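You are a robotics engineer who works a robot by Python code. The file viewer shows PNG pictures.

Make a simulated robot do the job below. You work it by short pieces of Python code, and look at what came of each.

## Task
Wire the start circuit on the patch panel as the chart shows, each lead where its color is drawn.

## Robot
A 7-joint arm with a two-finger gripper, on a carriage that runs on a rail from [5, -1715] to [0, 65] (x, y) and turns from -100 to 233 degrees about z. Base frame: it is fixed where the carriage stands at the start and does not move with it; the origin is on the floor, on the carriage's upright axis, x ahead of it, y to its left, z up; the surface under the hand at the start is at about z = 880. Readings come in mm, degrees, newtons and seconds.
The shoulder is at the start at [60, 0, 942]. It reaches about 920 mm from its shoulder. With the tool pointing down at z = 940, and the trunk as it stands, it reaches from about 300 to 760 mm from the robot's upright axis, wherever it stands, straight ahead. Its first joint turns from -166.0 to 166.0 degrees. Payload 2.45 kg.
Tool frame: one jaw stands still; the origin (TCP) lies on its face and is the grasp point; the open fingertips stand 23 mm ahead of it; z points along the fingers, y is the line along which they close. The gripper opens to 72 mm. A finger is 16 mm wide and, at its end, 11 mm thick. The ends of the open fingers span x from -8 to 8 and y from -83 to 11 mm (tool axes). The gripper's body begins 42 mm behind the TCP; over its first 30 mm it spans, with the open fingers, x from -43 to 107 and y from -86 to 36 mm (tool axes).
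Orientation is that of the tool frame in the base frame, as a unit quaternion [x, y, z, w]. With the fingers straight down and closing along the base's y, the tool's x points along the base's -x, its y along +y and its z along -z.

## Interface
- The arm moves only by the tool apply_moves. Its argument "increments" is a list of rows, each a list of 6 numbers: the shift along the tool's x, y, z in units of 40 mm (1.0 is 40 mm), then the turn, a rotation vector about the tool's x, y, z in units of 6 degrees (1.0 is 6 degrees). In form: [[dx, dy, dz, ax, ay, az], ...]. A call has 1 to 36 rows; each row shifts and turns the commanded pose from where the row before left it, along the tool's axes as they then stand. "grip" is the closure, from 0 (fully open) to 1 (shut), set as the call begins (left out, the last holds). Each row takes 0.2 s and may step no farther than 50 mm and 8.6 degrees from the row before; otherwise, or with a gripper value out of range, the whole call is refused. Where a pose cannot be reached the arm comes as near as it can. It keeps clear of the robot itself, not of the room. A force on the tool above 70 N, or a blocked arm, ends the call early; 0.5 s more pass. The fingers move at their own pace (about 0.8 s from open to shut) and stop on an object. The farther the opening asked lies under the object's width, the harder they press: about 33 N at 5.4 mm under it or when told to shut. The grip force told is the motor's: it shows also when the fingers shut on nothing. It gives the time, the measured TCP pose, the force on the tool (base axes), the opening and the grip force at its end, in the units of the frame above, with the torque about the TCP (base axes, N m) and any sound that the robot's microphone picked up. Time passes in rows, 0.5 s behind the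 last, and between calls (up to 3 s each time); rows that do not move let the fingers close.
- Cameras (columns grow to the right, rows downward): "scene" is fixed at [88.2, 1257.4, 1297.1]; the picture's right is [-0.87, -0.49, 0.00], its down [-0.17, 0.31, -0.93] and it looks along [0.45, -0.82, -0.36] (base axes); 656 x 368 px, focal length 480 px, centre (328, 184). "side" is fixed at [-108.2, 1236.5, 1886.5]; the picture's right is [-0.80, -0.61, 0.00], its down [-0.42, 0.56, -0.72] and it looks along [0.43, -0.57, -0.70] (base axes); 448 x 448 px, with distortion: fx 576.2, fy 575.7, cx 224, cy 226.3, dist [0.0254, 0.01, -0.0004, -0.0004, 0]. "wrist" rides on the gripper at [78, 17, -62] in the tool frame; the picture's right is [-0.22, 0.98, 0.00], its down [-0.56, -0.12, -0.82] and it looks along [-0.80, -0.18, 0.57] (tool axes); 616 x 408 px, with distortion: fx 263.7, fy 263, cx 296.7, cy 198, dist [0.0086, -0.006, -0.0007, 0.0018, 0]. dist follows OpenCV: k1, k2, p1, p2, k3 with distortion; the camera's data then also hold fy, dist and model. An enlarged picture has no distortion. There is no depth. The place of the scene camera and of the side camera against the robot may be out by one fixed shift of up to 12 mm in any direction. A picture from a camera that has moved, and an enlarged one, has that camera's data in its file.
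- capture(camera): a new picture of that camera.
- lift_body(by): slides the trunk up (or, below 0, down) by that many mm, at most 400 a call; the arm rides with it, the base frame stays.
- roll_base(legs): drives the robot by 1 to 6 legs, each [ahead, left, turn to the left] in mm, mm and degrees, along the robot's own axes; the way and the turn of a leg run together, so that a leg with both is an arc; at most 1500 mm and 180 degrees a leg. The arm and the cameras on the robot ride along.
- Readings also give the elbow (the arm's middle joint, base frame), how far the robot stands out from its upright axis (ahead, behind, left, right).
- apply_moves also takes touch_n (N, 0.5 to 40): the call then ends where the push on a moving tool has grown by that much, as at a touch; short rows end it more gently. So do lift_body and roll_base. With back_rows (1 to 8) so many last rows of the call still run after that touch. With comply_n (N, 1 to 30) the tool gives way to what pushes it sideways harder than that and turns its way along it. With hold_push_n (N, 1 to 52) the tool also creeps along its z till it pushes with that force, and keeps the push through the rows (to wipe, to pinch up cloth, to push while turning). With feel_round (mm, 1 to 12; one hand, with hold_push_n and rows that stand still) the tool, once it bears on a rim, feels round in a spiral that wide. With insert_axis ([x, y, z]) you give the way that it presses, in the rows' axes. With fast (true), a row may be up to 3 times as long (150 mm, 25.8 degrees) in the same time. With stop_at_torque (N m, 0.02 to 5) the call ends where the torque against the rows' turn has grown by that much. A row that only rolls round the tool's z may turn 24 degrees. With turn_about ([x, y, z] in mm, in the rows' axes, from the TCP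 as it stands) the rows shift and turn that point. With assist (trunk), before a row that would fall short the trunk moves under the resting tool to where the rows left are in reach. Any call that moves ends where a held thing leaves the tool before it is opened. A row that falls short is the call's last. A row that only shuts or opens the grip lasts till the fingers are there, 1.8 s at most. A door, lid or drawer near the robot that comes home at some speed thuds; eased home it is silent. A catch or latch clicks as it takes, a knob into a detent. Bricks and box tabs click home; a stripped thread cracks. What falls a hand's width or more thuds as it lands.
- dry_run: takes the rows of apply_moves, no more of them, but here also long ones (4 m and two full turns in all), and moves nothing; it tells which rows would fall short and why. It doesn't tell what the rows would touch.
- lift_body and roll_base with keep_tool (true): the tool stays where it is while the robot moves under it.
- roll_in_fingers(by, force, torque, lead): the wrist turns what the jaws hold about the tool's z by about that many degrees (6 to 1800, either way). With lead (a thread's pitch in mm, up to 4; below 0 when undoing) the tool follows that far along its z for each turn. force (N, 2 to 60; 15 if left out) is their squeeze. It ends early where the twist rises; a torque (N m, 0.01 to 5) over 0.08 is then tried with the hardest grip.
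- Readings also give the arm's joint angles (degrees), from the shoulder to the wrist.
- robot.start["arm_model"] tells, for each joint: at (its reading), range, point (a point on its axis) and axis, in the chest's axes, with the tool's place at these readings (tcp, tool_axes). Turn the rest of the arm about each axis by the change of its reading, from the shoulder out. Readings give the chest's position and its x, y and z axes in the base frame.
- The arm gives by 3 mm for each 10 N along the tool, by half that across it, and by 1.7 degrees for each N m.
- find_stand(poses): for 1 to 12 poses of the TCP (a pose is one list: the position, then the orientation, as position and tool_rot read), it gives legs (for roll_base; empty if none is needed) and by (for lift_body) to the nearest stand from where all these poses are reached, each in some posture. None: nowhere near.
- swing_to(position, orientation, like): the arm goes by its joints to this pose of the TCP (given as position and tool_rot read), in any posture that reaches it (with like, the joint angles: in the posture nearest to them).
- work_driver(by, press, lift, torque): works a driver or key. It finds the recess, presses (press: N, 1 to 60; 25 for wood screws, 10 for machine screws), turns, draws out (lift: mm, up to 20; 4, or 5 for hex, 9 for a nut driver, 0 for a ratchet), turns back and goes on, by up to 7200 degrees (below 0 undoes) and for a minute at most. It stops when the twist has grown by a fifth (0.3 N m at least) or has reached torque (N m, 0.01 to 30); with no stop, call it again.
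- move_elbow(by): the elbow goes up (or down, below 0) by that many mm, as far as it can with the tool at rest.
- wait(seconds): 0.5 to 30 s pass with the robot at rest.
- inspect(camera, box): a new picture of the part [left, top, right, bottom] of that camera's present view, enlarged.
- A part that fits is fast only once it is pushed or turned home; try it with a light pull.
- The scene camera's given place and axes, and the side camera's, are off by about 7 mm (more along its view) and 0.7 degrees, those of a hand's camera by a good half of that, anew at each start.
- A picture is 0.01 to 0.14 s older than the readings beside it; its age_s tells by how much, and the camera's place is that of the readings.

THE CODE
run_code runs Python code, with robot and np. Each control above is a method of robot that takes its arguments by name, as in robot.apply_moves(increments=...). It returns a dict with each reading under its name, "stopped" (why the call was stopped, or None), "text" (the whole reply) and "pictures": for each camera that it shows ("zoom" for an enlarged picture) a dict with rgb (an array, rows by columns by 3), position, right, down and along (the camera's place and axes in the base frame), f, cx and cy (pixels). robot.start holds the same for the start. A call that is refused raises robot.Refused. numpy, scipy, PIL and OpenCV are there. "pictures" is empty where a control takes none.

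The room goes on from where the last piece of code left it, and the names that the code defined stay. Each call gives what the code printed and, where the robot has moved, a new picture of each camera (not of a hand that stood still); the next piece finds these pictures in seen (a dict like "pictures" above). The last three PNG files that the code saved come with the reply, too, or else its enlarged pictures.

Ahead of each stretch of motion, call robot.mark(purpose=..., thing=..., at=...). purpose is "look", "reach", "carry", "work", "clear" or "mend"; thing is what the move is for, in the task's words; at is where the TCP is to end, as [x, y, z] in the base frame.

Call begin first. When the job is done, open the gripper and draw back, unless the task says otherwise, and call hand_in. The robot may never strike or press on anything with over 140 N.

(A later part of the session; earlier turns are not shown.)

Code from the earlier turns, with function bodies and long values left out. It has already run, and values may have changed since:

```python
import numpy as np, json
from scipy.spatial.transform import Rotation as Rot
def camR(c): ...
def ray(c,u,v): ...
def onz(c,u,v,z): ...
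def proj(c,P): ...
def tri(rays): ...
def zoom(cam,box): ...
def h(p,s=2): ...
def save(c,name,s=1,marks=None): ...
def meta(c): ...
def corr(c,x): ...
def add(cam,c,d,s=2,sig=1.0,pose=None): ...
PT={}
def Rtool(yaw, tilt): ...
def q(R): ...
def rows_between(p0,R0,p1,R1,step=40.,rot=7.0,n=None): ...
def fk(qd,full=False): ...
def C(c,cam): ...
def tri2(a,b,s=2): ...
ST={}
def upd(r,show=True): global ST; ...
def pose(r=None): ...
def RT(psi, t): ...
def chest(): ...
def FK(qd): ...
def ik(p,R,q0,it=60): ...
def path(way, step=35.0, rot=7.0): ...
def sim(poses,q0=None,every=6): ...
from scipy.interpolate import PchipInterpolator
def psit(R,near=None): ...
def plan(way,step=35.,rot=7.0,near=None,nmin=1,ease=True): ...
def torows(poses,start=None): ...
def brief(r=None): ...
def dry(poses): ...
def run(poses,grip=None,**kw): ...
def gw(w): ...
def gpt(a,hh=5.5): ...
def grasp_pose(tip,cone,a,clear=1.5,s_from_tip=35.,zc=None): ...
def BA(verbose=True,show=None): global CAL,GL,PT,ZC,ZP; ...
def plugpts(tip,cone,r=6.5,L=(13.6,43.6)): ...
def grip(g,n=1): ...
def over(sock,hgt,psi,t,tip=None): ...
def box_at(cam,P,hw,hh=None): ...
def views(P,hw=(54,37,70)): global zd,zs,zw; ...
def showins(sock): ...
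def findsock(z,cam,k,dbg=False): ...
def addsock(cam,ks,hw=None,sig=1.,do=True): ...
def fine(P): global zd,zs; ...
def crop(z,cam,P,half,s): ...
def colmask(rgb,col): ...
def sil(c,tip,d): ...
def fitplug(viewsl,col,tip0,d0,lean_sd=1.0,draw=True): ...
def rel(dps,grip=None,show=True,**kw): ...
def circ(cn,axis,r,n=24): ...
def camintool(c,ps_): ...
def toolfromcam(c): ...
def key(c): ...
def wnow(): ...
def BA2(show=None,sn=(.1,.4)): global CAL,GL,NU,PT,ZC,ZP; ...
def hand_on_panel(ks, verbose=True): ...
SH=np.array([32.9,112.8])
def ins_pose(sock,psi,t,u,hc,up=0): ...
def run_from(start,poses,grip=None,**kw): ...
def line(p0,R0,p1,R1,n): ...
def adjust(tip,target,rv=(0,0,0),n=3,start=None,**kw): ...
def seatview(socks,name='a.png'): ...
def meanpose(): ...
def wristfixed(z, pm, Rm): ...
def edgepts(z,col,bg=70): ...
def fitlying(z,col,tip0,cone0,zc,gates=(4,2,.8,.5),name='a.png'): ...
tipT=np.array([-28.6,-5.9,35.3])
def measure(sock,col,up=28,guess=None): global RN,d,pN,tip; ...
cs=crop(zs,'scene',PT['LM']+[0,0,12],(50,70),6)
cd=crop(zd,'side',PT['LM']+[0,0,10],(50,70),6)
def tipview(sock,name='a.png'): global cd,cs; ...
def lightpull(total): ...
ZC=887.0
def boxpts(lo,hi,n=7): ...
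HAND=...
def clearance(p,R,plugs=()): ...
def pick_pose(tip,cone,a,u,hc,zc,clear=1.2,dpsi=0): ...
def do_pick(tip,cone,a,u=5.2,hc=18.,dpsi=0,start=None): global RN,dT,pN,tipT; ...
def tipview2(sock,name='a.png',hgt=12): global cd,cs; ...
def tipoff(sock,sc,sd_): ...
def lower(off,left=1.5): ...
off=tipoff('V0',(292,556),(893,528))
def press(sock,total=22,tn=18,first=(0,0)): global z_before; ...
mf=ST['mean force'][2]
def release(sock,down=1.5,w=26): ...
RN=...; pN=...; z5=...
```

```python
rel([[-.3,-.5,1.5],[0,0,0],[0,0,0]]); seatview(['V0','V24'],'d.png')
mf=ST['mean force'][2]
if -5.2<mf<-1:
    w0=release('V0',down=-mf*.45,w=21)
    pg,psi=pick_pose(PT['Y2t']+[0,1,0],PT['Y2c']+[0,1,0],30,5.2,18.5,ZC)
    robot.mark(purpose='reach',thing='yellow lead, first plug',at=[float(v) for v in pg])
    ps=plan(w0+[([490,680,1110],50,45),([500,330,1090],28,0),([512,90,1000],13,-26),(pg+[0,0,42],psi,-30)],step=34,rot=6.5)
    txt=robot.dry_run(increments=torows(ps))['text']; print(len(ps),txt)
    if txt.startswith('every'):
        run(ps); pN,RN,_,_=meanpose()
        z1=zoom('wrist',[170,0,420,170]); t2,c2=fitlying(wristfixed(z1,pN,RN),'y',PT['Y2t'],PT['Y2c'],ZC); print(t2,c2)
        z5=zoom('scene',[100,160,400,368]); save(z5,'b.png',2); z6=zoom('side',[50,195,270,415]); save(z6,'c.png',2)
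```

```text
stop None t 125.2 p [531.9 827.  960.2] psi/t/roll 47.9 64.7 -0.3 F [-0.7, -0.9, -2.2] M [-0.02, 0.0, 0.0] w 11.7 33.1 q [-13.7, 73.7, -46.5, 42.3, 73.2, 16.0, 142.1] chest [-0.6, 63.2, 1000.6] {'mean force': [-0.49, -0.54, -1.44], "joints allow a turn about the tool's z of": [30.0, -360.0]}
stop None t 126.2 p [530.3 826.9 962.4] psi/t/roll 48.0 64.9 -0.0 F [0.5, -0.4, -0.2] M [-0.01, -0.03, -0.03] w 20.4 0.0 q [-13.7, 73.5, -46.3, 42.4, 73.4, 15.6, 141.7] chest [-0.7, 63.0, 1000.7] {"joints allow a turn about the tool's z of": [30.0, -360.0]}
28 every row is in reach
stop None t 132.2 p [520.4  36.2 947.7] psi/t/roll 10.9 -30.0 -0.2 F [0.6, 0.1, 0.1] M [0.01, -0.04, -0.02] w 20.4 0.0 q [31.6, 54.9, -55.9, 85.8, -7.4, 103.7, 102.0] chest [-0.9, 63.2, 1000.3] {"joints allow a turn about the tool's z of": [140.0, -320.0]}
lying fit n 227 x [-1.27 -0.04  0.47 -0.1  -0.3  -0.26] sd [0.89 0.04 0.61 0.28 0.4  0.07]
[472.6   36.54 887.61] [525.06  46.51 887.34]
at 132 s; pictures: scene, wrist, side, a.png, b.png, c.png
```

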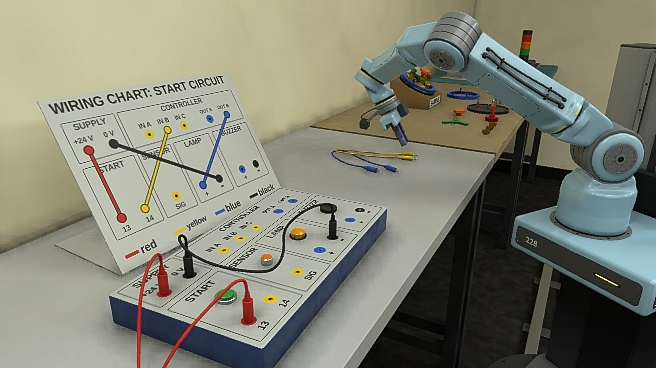

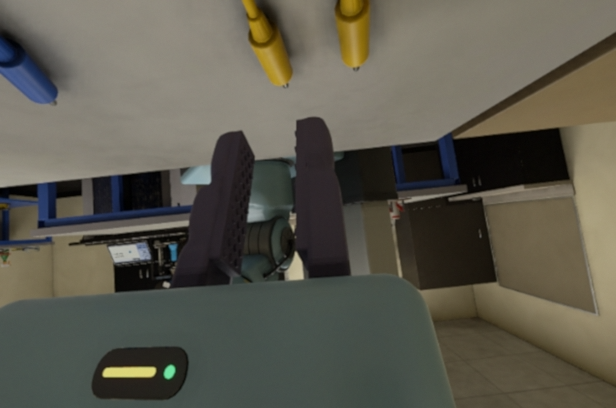

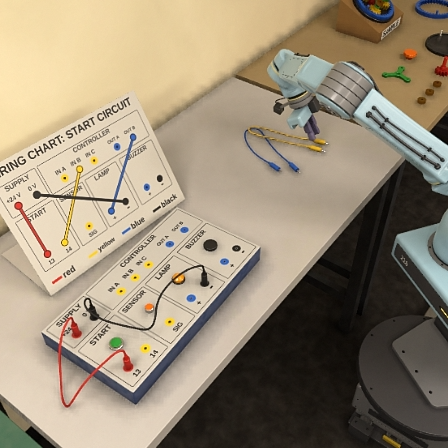

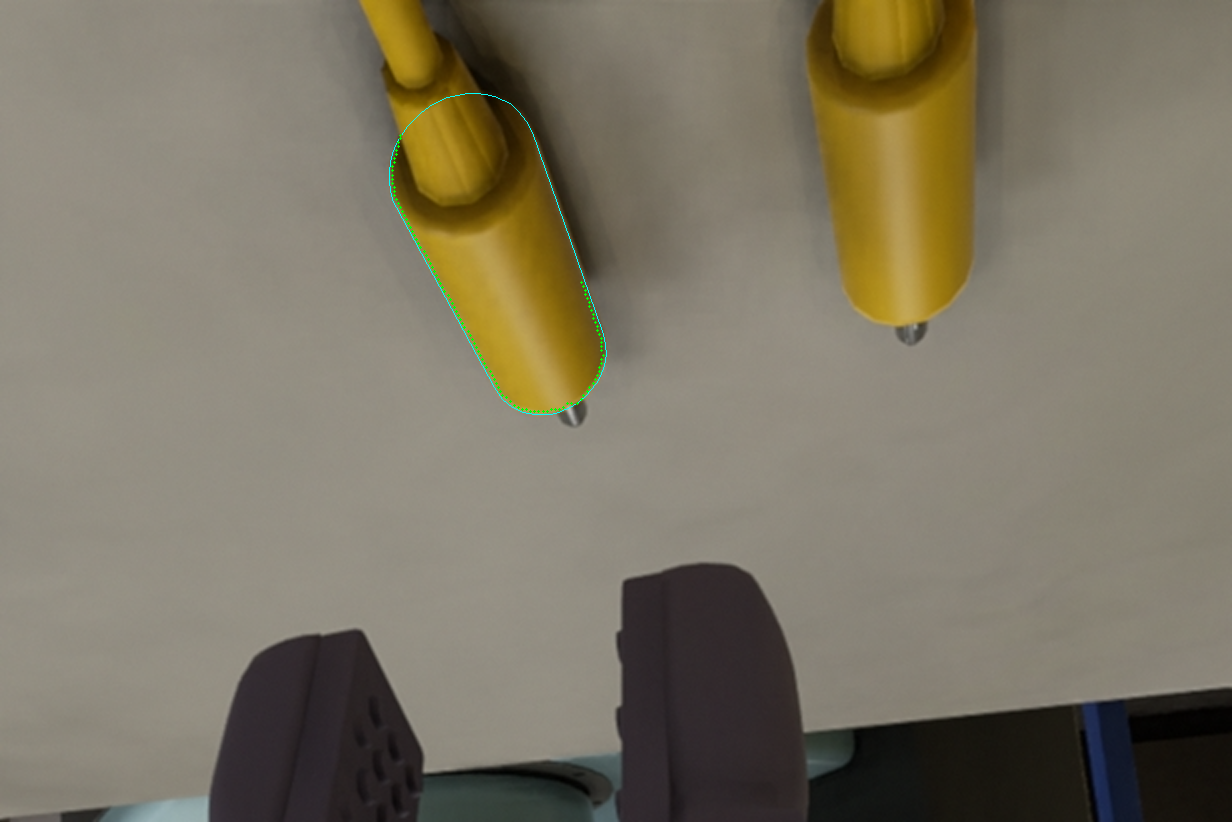

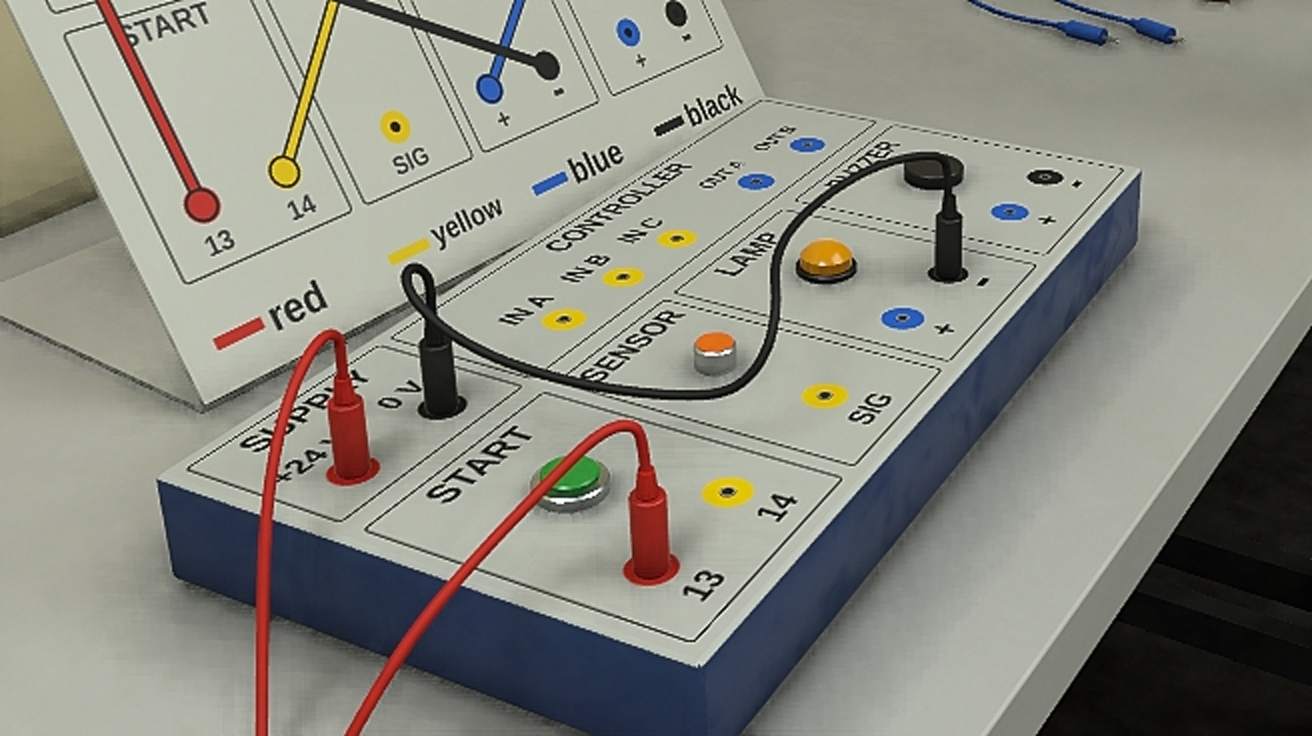

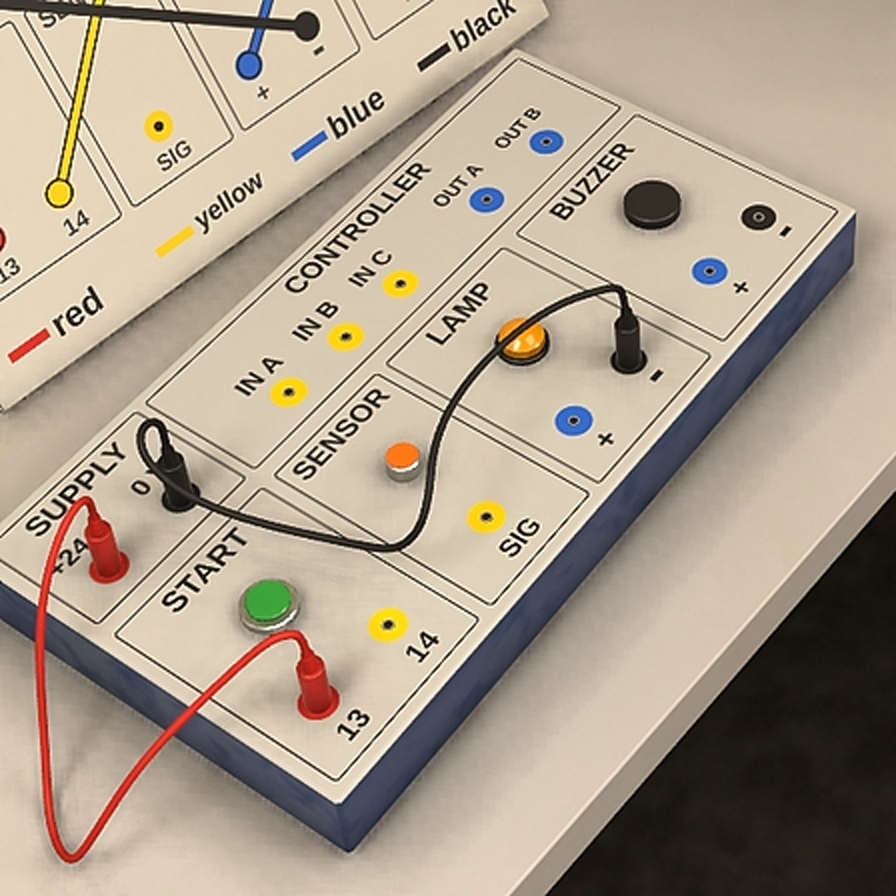

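```python
from scipy.interpolate import splprep,splev
def curve3d(za,pa,zb,pb,n=60):
    def dens(p,m):
        p=np.array(p,float); tck,_=splprep(p.T,s=0,k=min(3,len(p)-1)); return np.array(splev(np.linspace(0,1,m),tck)).T
    A=[ray(C(za,'side'),*h(p)) for p in dens(pa,n)]; B=[ray(C(zb,'scene'),*h(p)) for p in dens(pb,3*n)]
    D=np.array([[abs((b[0]-a[0])@np.cross(a[1],b[1]))/np.linalg.norm(np.cross(a[1],b[1])) for b in B] for a in A])
    S=np.full(D.shape,1e9);bk=np.zeros(D.shape,int);S[0,0]=0
    for i in range(1,n):
        for j in range(len(B)):
            js=np.arange(max(0,j-9),j+1); c=S[i-1,js]+.03*(j-js-3)**2; k=c.argmin(); S[i,j]=c[k]+D[i,j]**2; bk[i,j]=js[k]
    j=len(B)-1;out=[]
    for i in range(n-1,-1,-1): out.append(tri([A[i],B[j]])[0]); j=bk[i,j]
    return np.array(out[::-1])
blk=curve3d(z6,[(626,308),(615,289),(570,301),(520,333),(475,376),(445,416),(432,460),(427,510),(415,538),(385,548),(330,538),(260,521),(200,501),(160,475),(142,445),(150,422),(165,445)],
 z5,[(949,195),(942,160),(900,161),(850,183),(805,215),(781,250),(775,300),(768,345),(745,383),(690,395),(610,391),(530,372),(460,343),(418,310),(406,282),(416,266),(430,310)])
print(blk[::3].round())
def cabclear(p,R,cab):
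    o={}
    for k,v in HAND.items():
        W=p+v@R.T; o[k]=round(float(np.linalg.norm(W[:,None]-cab[None],axis=2).min()),0)
    Wc=p-R[:,2]*181.6; o['wrist']=round(float(np.linalg.norm(cab-Wc,axis=1).min()-50)); o['reach']=round(float(np.linalg.norm(Wc-[*SH,1000])))
    return o
tipT=np.array([-28.6,-5.9,36.3])
for s,pss in(('INB',(50,70,80,90,100)),('S14',(20,35,50,62)),('LP',(-10,10,25,40,55)),('OB',(30,50,70))):
    for a in pss: print(s,a,cabclear(over(s,-13.3,a,60),RT(a,60),blk))
```

```text
[[419. 642. 969.]
 [424. 654. 992.]
 [430. 675. 995.]
 [434. 695. 995.]
 [436. 713. 995.]
 [434. 734. 996.]
 [435. 751. 991.]
 [425. 773. 996.]
 [416. 789. 991.]
 [415. 796. 971.]
 [407. 814. 971.]
 [424. 821. 957.]
 [443. 828. 954.]
 [460. 834. 954.]
 [474. 842. 957.]
 [488. 852. 964.]
 [502. 859. 971.]
 [517. 864. 978.]
 [531. 864. 989.]
 [538. 851. 996.]]
INB 50 {'body': 1.0, 'box': 52.0, 'cam': 113.0, 'ring': 28.0, 'fing': 54.0, 'wrist': 41, 'reach': 624}
INB 70 {'body': 14.0, 'box': 85.0, 'cam': 126.0, 'ring': 63.0, 'fing': 67.0, 'wrist': 83, 'reach': 640}
INB 80 {'body': 26.0, 'box': 101.0, 'cam': 132.0, 'ring': 77.0, 'fing': 74.0, 'wrist': 106, 'reach': 657}
INB 90 {'body': 35.0, 'box': 115.0, 'cam': 139.0, 'ring': 92.0, 'fing': 82.0, 'wrist': 128, 'reach': 679}
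INB 100 {'body': 47.0, 'box': 126.0, 'cam': 143.0, 'ring': 108.0, 'fing': 86.0, 'wrist': 149, 'reach': 705}
S14 20 {'body': 37.0, 'box': 60.0, 'cam': 63.0, 'ring': 72.0, 'fing': 6.0, 'wrist': 132, 'reach': 695}
S14 35 {'body': 24.0, 'box': 53.0, 'cam': 61.0, 'ring': 58.0, 'fing': 6.0, 'wrist': 118, 'reach': 665}
S14 50 {'body': 9.0, 'box': 44.0, 'cam': 58.0, 'ring': 44.0, 'fing': 1.0, 'wrist': 92, 'reach': 647}
S14 62 {'body': 4.0, 'box': 36.0, 'cam': 57.0, 'ring': 29.0, 'fing': 1.0, 'wrist': 61, 'reach': 643}
LP -10 {'body': 32.0, 'box': 83.0, 'cam': 74.0, 'ring': 87.0, 'fing': 33.0, 'wrist': 146, 'reach': 640}
LP 10 {'body': 38.0, 'box': 69.0, 'cam': 69.0, 'ring': 74.0, 'fing': 32.0, 'wrist': 133, 'reach': 584}
LP 25 {'body': 28.0, 'box': 57.0, 'cam': 66.0, 'ring': 64.0, 'fing': 27.0, 'wrist': 122, 'reach': 551}
LP 40 {'body': 20.0, 'box': 44.0, 'cam': 65.0, 'ring': 56.0, 'fing': 19.0, 'wrist': 113, 'reach': 529}
LP 55 {'body': 13.0, 'box': 32.0, 'cam': 64.0, 'ring': 50.0, 'fing': 11.0, 'wrist': 105, 'reach': 521}
OB 30 {'body': 72.0, 'box': 144.0, 'cam': 182.0, 'ring': 125.0, 'fing': 121.0, 'wrist': 155, 'reach': 510}
OB 50 {'body': 96.0, 'box': 168.0, 'cam': 196.0, 'ring': 156.0, 'fing': 136.0, 'wrist': 199, 'reach': 514}
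OB 70 {'body': 123.0, 'box': 191.0, 'cam': 202.0, 'ring': 185.0, 'fing': 137.0, 'wrist': 237, 'reach': 543}
at 132 s; pictures: none, as the robot has not moved
```

```python
def plan(way,step=35.,rot=7.0,near=None,nmin=1,ease=True,ramp=2):
    p0,R0=pose(); a0,t0=psit(R0,way[0][1] if near is None else near)
    err=Rot.from_matrix(RT(a0,t0).T@R0).as_rotvec()
    X=np.array([list(p0)+[a0,t0]]+[list(p)+[a,t] for p,a,t in way],float)
    cost=lambda D:np.maximum(np.linalg.norm(D[:,:3],axis=1)/step,np.linalg.norm(D[:,3:],axis=1)/rot)
    s=np.r_[0,np.cumsum(np.maximum(cost(np.diff(X,axis=0)),1e-6))]
    f=PchipInterpolator(s,X); ss=np.linspace(0,s[-1],400); L=np.r_[0,np.cumsum(cost(np.diff(f(ss),axis=0)))]
    n=max(nmin,int(np.ceil(L[-1])))
    while True:
        i=np.arange(n)+.5; w=np.minimum(1,np.minimum(i,n-i)/ramp) if ease else np.ones(n)
        if w.sum()/w.max()>=L[-1]: break
        n+=1
    u=np.cumsum(w)/w.sum(); Y=f(np.interp(u*L[-1],L,ss))
    return [(y[:3],RT(y[3],y[4])@Rot.from_rotvec(err*(1-k)).as_matrix()) for y,k in zip(Y,u)]
def go(way,**kw):
    ps=plan(way,**kw); txt=robot.dry_run(increments=torows(ps)[:36])['text']; print(len(ps),txt)
    if not txt.startswith('every'): return False
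    run(ps); return not ST['stopped']
t2[2]=c2[2]=887.2
ok=do_pick(t2,c2,30,hc=18.5); print(ok)
z1=zoom('wrist',[200,70,380,200]); save(z1,'a.png',2)
if ok:
    p,R=pose()
    robot.mark(purpose='carry',thing='yellow lead, first plug to socket 14',at=[392,826,986])
    go([(p+[6,0,70],11,-24),([525,35,1180],20,25),([515,50,1315],30,60)],step=28,rot=6,ramp=3)
    z5=zoom('scene',[250,0,500,230]); save(z5,'b.png',2); z6=zoom('side',[200,0,448,260]); save(z6,'c.png',2)
```

```text
[516.57  37.11 905.92] 10.75915899261468 {'body': [362.1, 51.3], 'box': [440.0, 76.6], 'cam': [442.7, 26.8], 'ring': [413.6, 74.5], 'fing': [412.3, 1.5]}
stop None t 134.2 p [516.8  38.8 905.4] psi/t/roll 11.0 -30.0 0.4 F [0.8, -0.1, -1.5] M [0.0, 0.01, -0.03] w 20.4 0.0 q [30.8, 58.4, -55.6, 88.6, -1.5, 97.6, 104.1] chest [-0.7, 63.1, 1000.2] {"joints allow a turn about the tool's z of": [140.0, -330.0]}
stop None t 135.1 p [516.8  38.8 905.5] psi/t/roll 11.0 -29.9 0.3 F [0.0, 0.0, 0.5] M [0.0, 0.02, -0.02] w 11.5 32.9 q [30.8, 58.4, -55.6, 88.6, -1.5, 97.6, 104.1] chest [-0.7, 63.1, 1000.2] {'mean force': [0.05, -0.15, 0.17], "joints allow a turn about the tool's z of": [140.0, -330.0]}
tipT [-28.14  -5.9   37.86] dT [ 0.87  0.   -0.5 ]
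True
21 every row is in reach
stop None t 139.8 p [ 516.3   50.1 1316.8] psi/t/roll 30.1 60.1 -0.2 F [0.5, 0.8, -0.2] M [-0.02, 0.04, -0.02] w 11.5 32.5 q [18.9, 2.9, -62.7, 95.0, 42.5, 67.1, 84.7] chest [-0.6, 63.1, 1000.2] {"joints allow a turn about the tool's z of": [140.0, -250.0]}
at 142 s; pictures: scene, wrist, side, a.png, b.png, c.png
```

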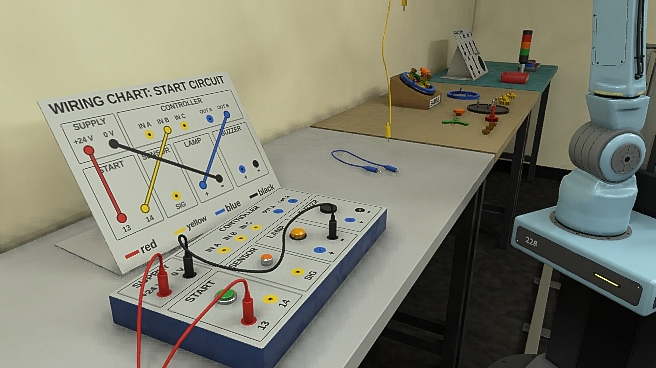

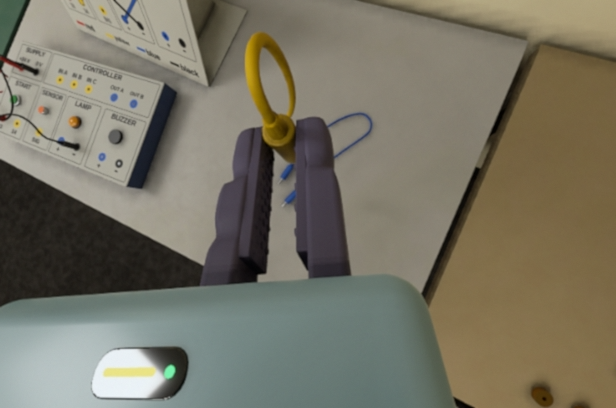

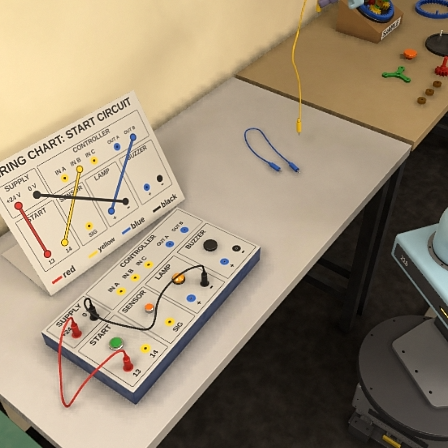

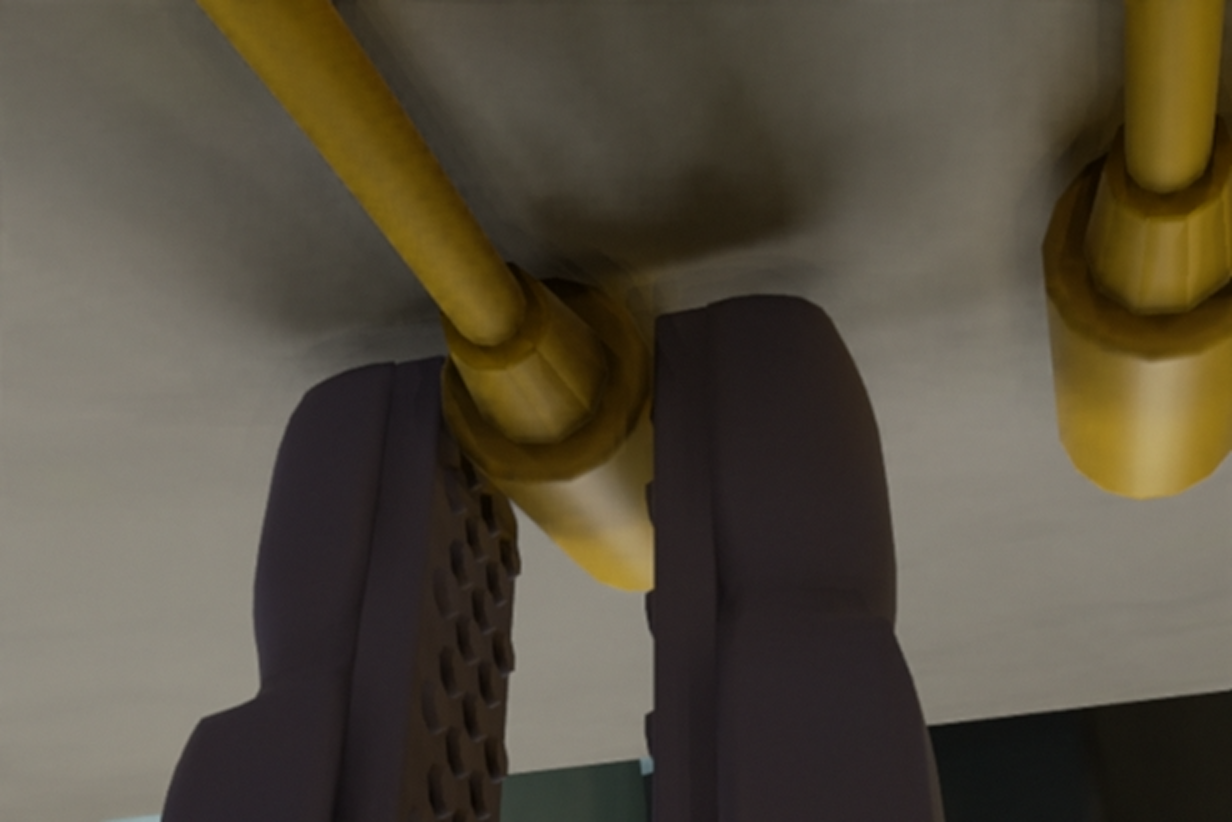

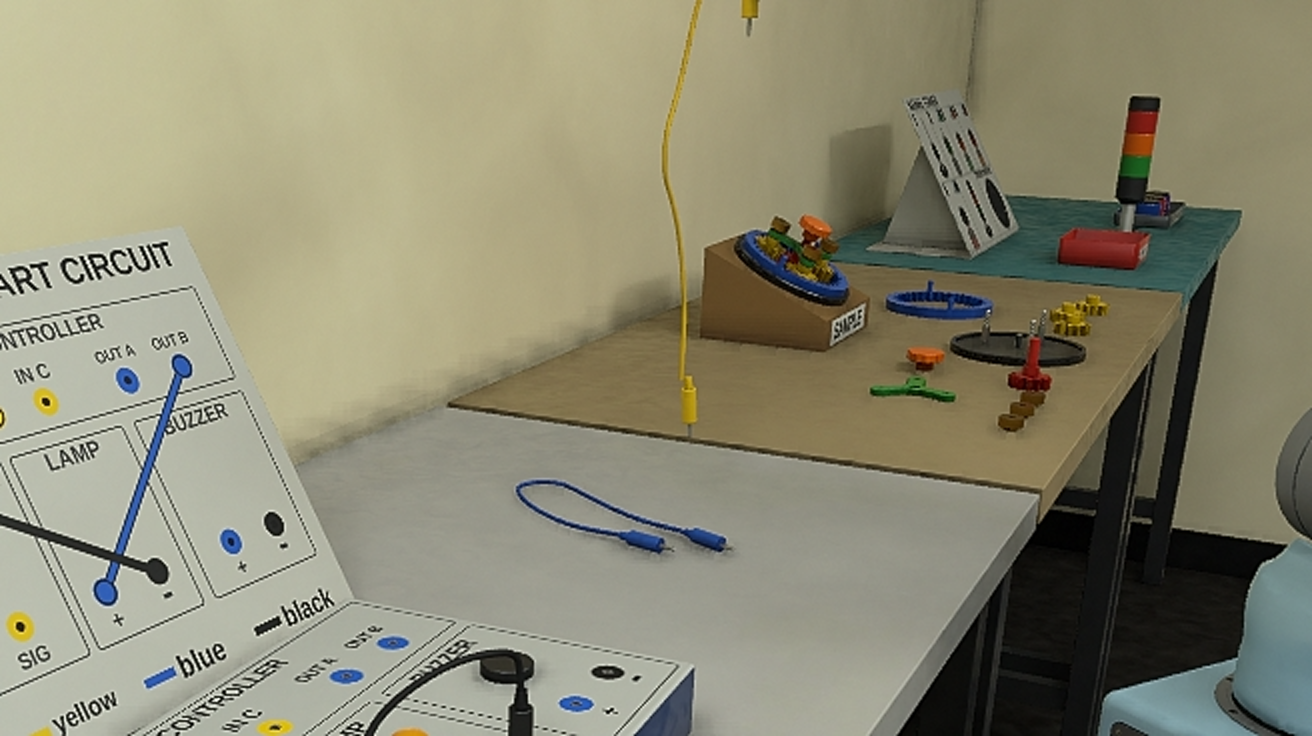

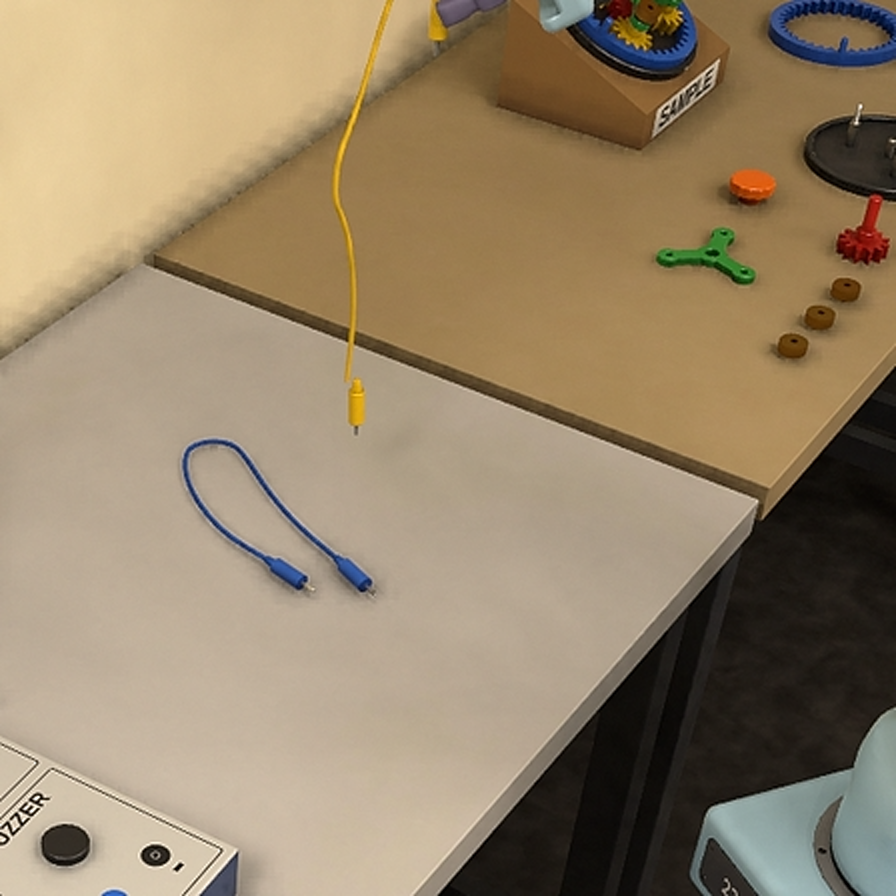

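```python
tipT=np.array([-28.3,-5.9,36.5])
go([([480,495,1302],50,60)],step=24,rot=6,ramp=5.5)
def hangtip(col):
    out=[]
    for cam,box in(('scene',[250,140,380,230]),('side',[150,190,260,270])):
        z=zoom(cam,box); f,_=colmask(z['rgb'],col); out.append(z)
    return out
z5,z6=hangtip('y'); save(z5,'b.png',2); save(z6,'c.png',2)
```

```text
25 every row is in reach
stop None t 152.3 p [ 480.9  495.8 1298.8] psi/t/roll 49.8 59.8 0.2 F [-0.2, 0.5, -0.4] M [0.0, 0.0, -0.02] w 11.5 32.5 q [-5.7, 11.2, -30.6, 87.3, 31.3, 33.4, 131.2] chest [-0.7, 63.2, 1000.2] {"joints allow a turn about the tool's z of": [70.0, -360.0]}
at 152 s; pictures: scene, wrist, side, b.png, c.png
```

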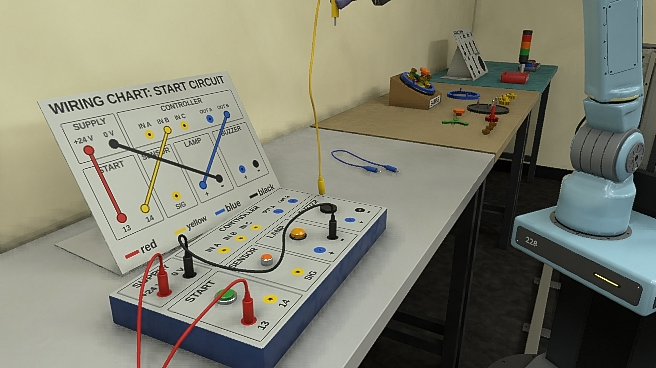

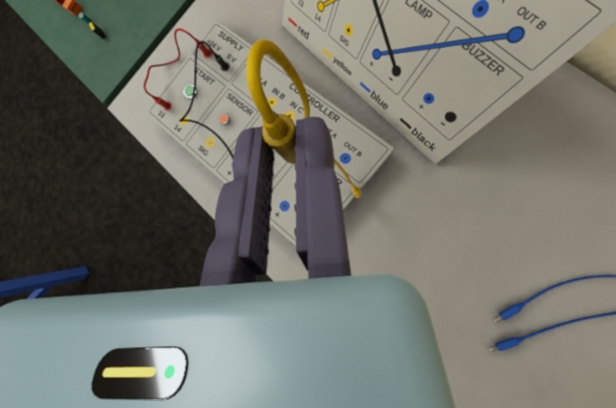

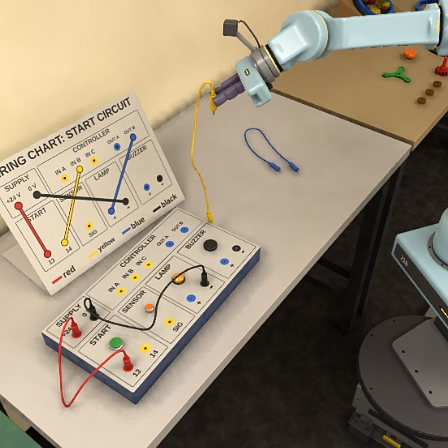

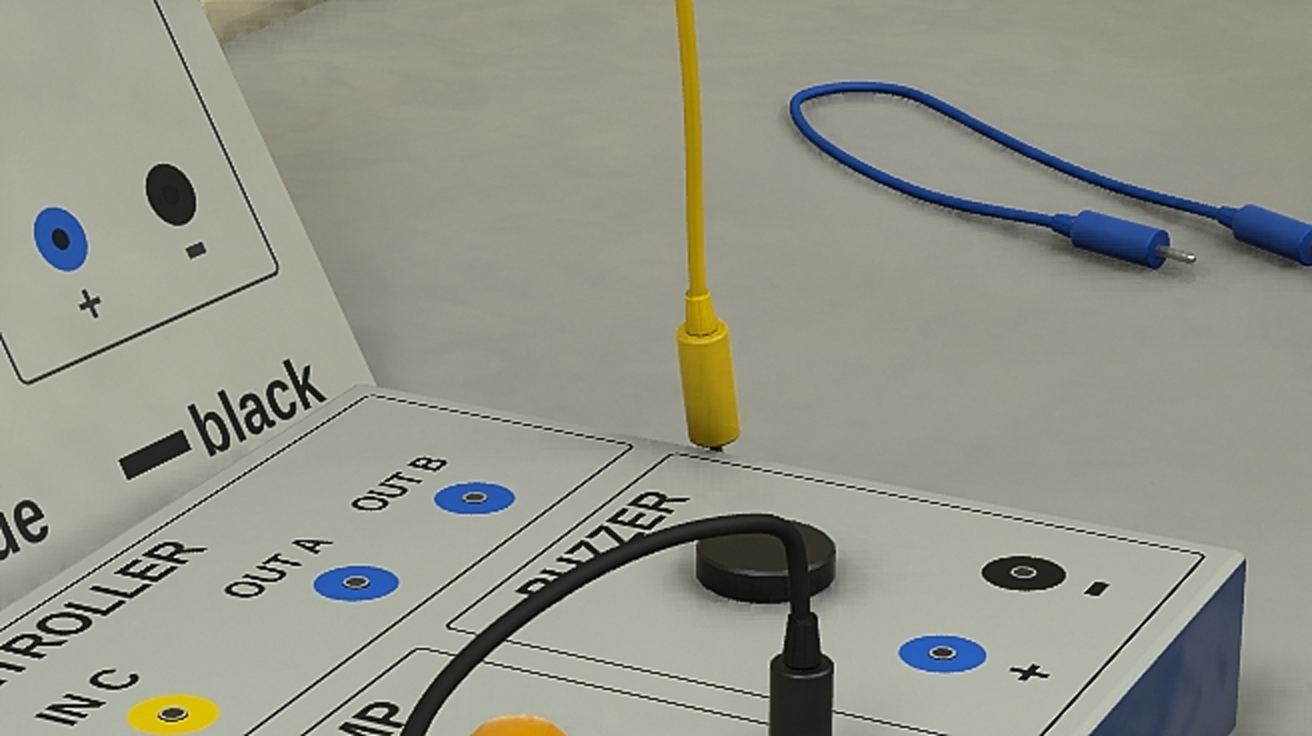

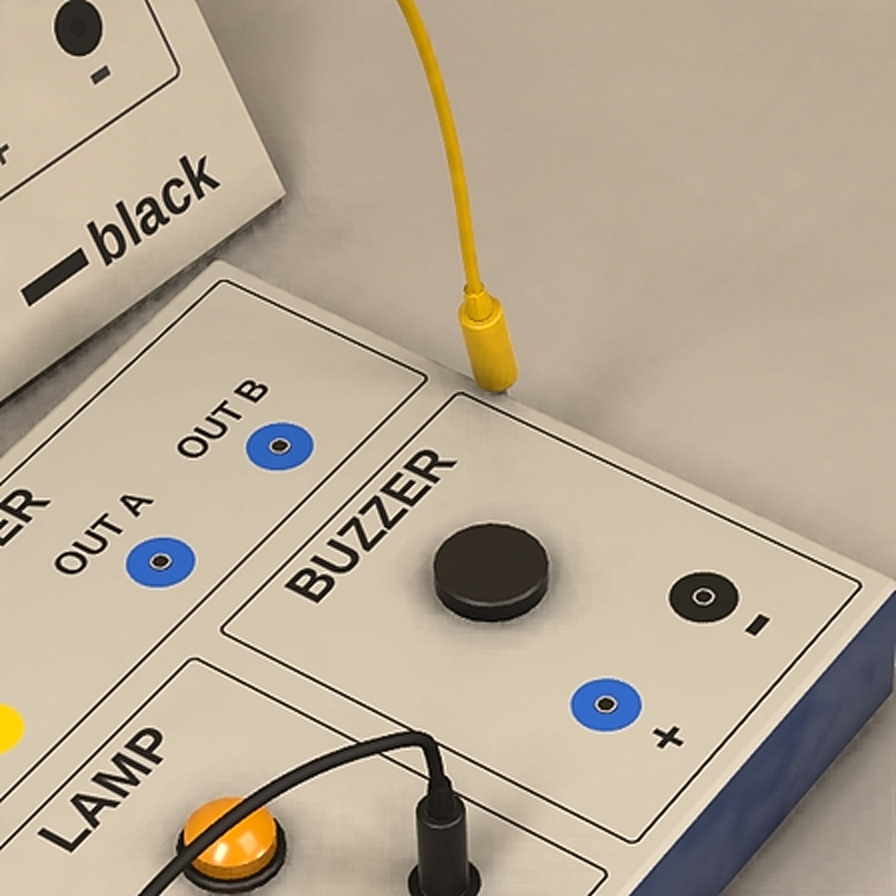

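```python
p,R=pose()
b,e=tri2((z6,(499,378)),(z5,(714,438))); c_,e2=tri2((z6,(475,290)),(z5,(697,293))); dd=(b-c_)/np.linalg.norm(b-c_)
print(b,e,c_,e2,np.linalg.norm(b-c_),'tip',b+13.3*dd,'rel TCP',b+13.3*dd-p)
```

```text
[524.5  487.38 930.85] [0.42, 0.42] [525.09 495.81 971.47] [0.25, 0.25] 41.48349306183075 tip [524.31 484.68 917.83] rel TCP [  43.41  -11.12 -380.97]
at 152 s; pictures: none, as the robot has not moved
```

```python
hv=over('S14',13,22,60); print(hv)
p,R=pose()
up=[(p+[1,0,z],R) for z in(8,16,19,19)]
ST0=ST
fake=dict(ST); fake['position']=list(up[-1][0]); ST=fake
ps=up+plan([([484,515,1300],50,60),([484,570,1262],50,60),([458,700,1160],40,60),([408,808,1062],25,60),(hv+[0,0,32],22,60)],step=20,rot=5,ramp=1.5)
ST=ST0
txt=robot.dry_run(increments=torows(ps)[:36])['text']; print(len(ps),txt)
if txt.startswith('every'):
    run(ps)
    z5=zoom('scene',[100,150,400,368]); save(z5,'b.png',2); z6=zoom('side',[50,195,270,415]); save(z6,'c.png',2)
    w=robot.capture(camera='wrist')['pictures']['wrist']; save(w,'a.png',2,proj(C(w,'wrist'),[PT['S14']]))
```

```text
[392.92 825.77 985.12]
29 would fall short: row 26, 27, 28 (row 26: joint 3, 7 at its end (1 is at the shoulder); short by 19.0 mm and 2.0 degrees; another posture of the arm reaches the last pose; with assist the robot looks for a place from which the rows are in reach)
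at 152 s; pictures: scene, wrist, side
```

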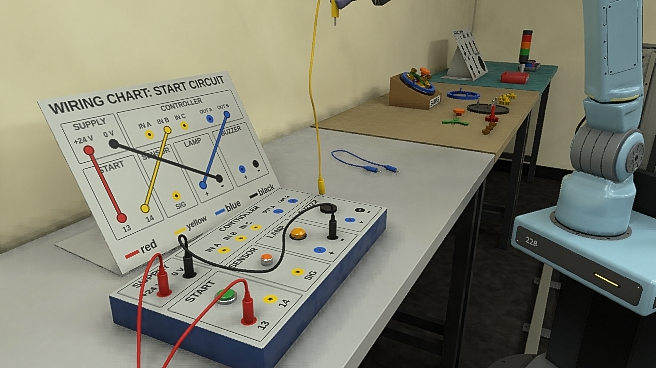

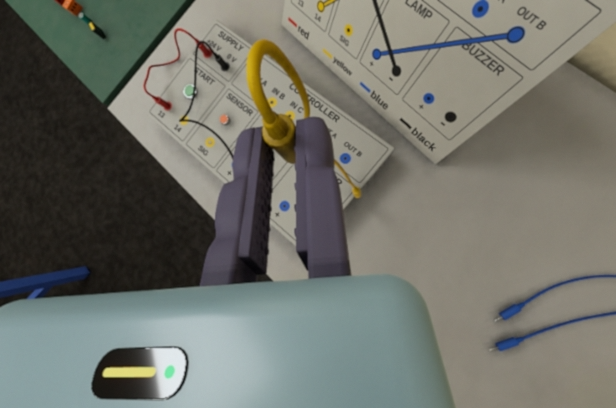

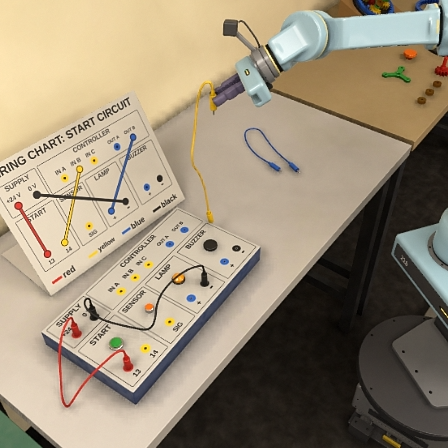

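```python
def laypath(psiF,psm,step=20,rot=5,extra=False):
    global ST
    p,R=pose(); hv=over('S14',13,psiF,60)
    up=[(p+[1,0,z],R) for z in(8,16,19,19)]
    ST0=ST; fake=dict(ST); fake['position']=list(up[-1][0]); ST=fake
    ps=up+plan([([484,515,1300],50,60),([484,570,1262],50,60),([458,700,1160],psm,60),(hv+[12,-16,77],psiF+1,60),(hv+[0,0,32],psiF,60)],step=step,rot=rot,ramp=1.5)
    ST=ST0
    if extra: ps+=[(hv+[0,0,z],RT(psiF,60)) for z in(10,-12,-36)]
    return ps
for psiF,psm in[(30,45),(36,46),(40,48),(45,50),(22,60),(30,62)]:
    ps=laypath(psiF,psm,extra=True); print(psiF,psm,len(ps),robot.dry_run(increments=torows(ps)[:36])['text'])
```

```text
30 45 32 would fall short: row 28, 30, 32 (row 28: joint 7 at its end (1 is at the shoulder); short by 7.0 mm and 0.0 degrees; another posture of the arm reaches the last pose; with assist the robot looks for a place from which the rows are in reach)
36 46 32 every row is in reach
40 48 32 every row is in reach
45 50 32 every row is in reach
22 60 33 would fall short: row 26, 27, 28, 29, 32 (row 26: joint 7 at its end (1 is at the shoulder); short by 6.0 mm and 1.0 degrees; another posture of the arm reaches the last pose; with assist the robot looks for a place from which the rows are in reach)
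30 62 32 would fall short: row 28, 30, 31, 32 (row 28: joint 7 at its end (1 is at the shoulder); short by 9.0 mm and 0.0 degrees; another posture of the arm reaches the last pose; with assist the robot looks for a place from which the rows are in reach)
at 152 s; pictures: scene, wrist, side
```

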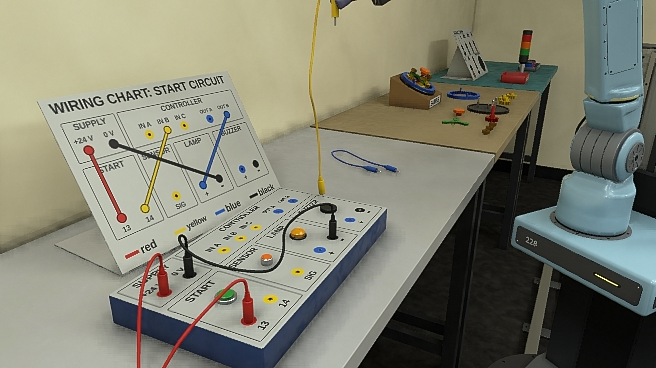

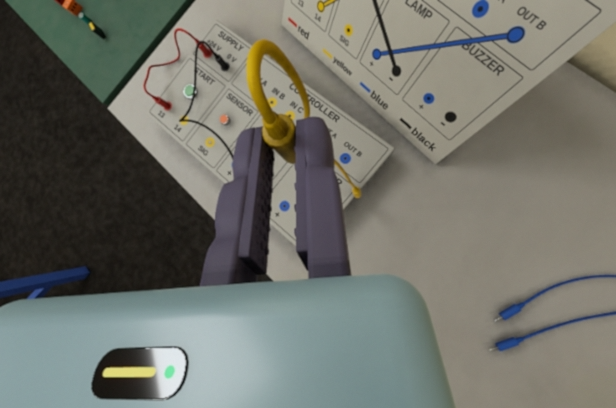

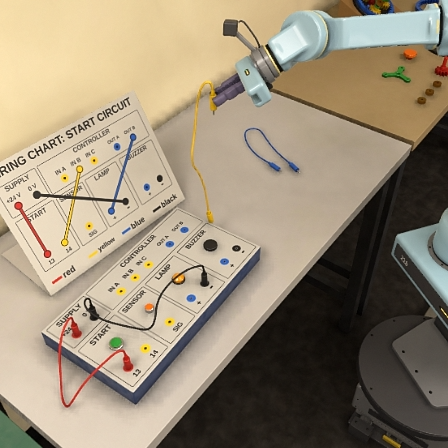

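```python
ps=laypath(42,49); run(ps)
z5=zoom('scene',[100,150,400,368]); save(z5,'b.png',2); z6=zoom('side',[50,195,270,415]); save(z6,'c.png',2)
w=robot.capture(camera='wrist')['pictures']['wrist']; save(w,'a.png',2,proj(C(w,'wrist'),[PT['S14']]))
```

```text
stop None t 158.6 p [ 397.8  820.8 1017.5] psi/t/roll 42.2 59.9 -0.3 F [0.0, -0.7, -0.5] M [-0.01, -0.02, 0.02] w 11.5 32.9 q [-36.5, 66.3, -63.5, 64.2, 62.8, 22.5, 161.1] chest [0.7, 63.5, 1001.1] {"joints allow a turn about the tool's z of": [20.0, -360.0]}
at 159 s; pictures: scene, wrist, side, b.png, c.png, a.png
```

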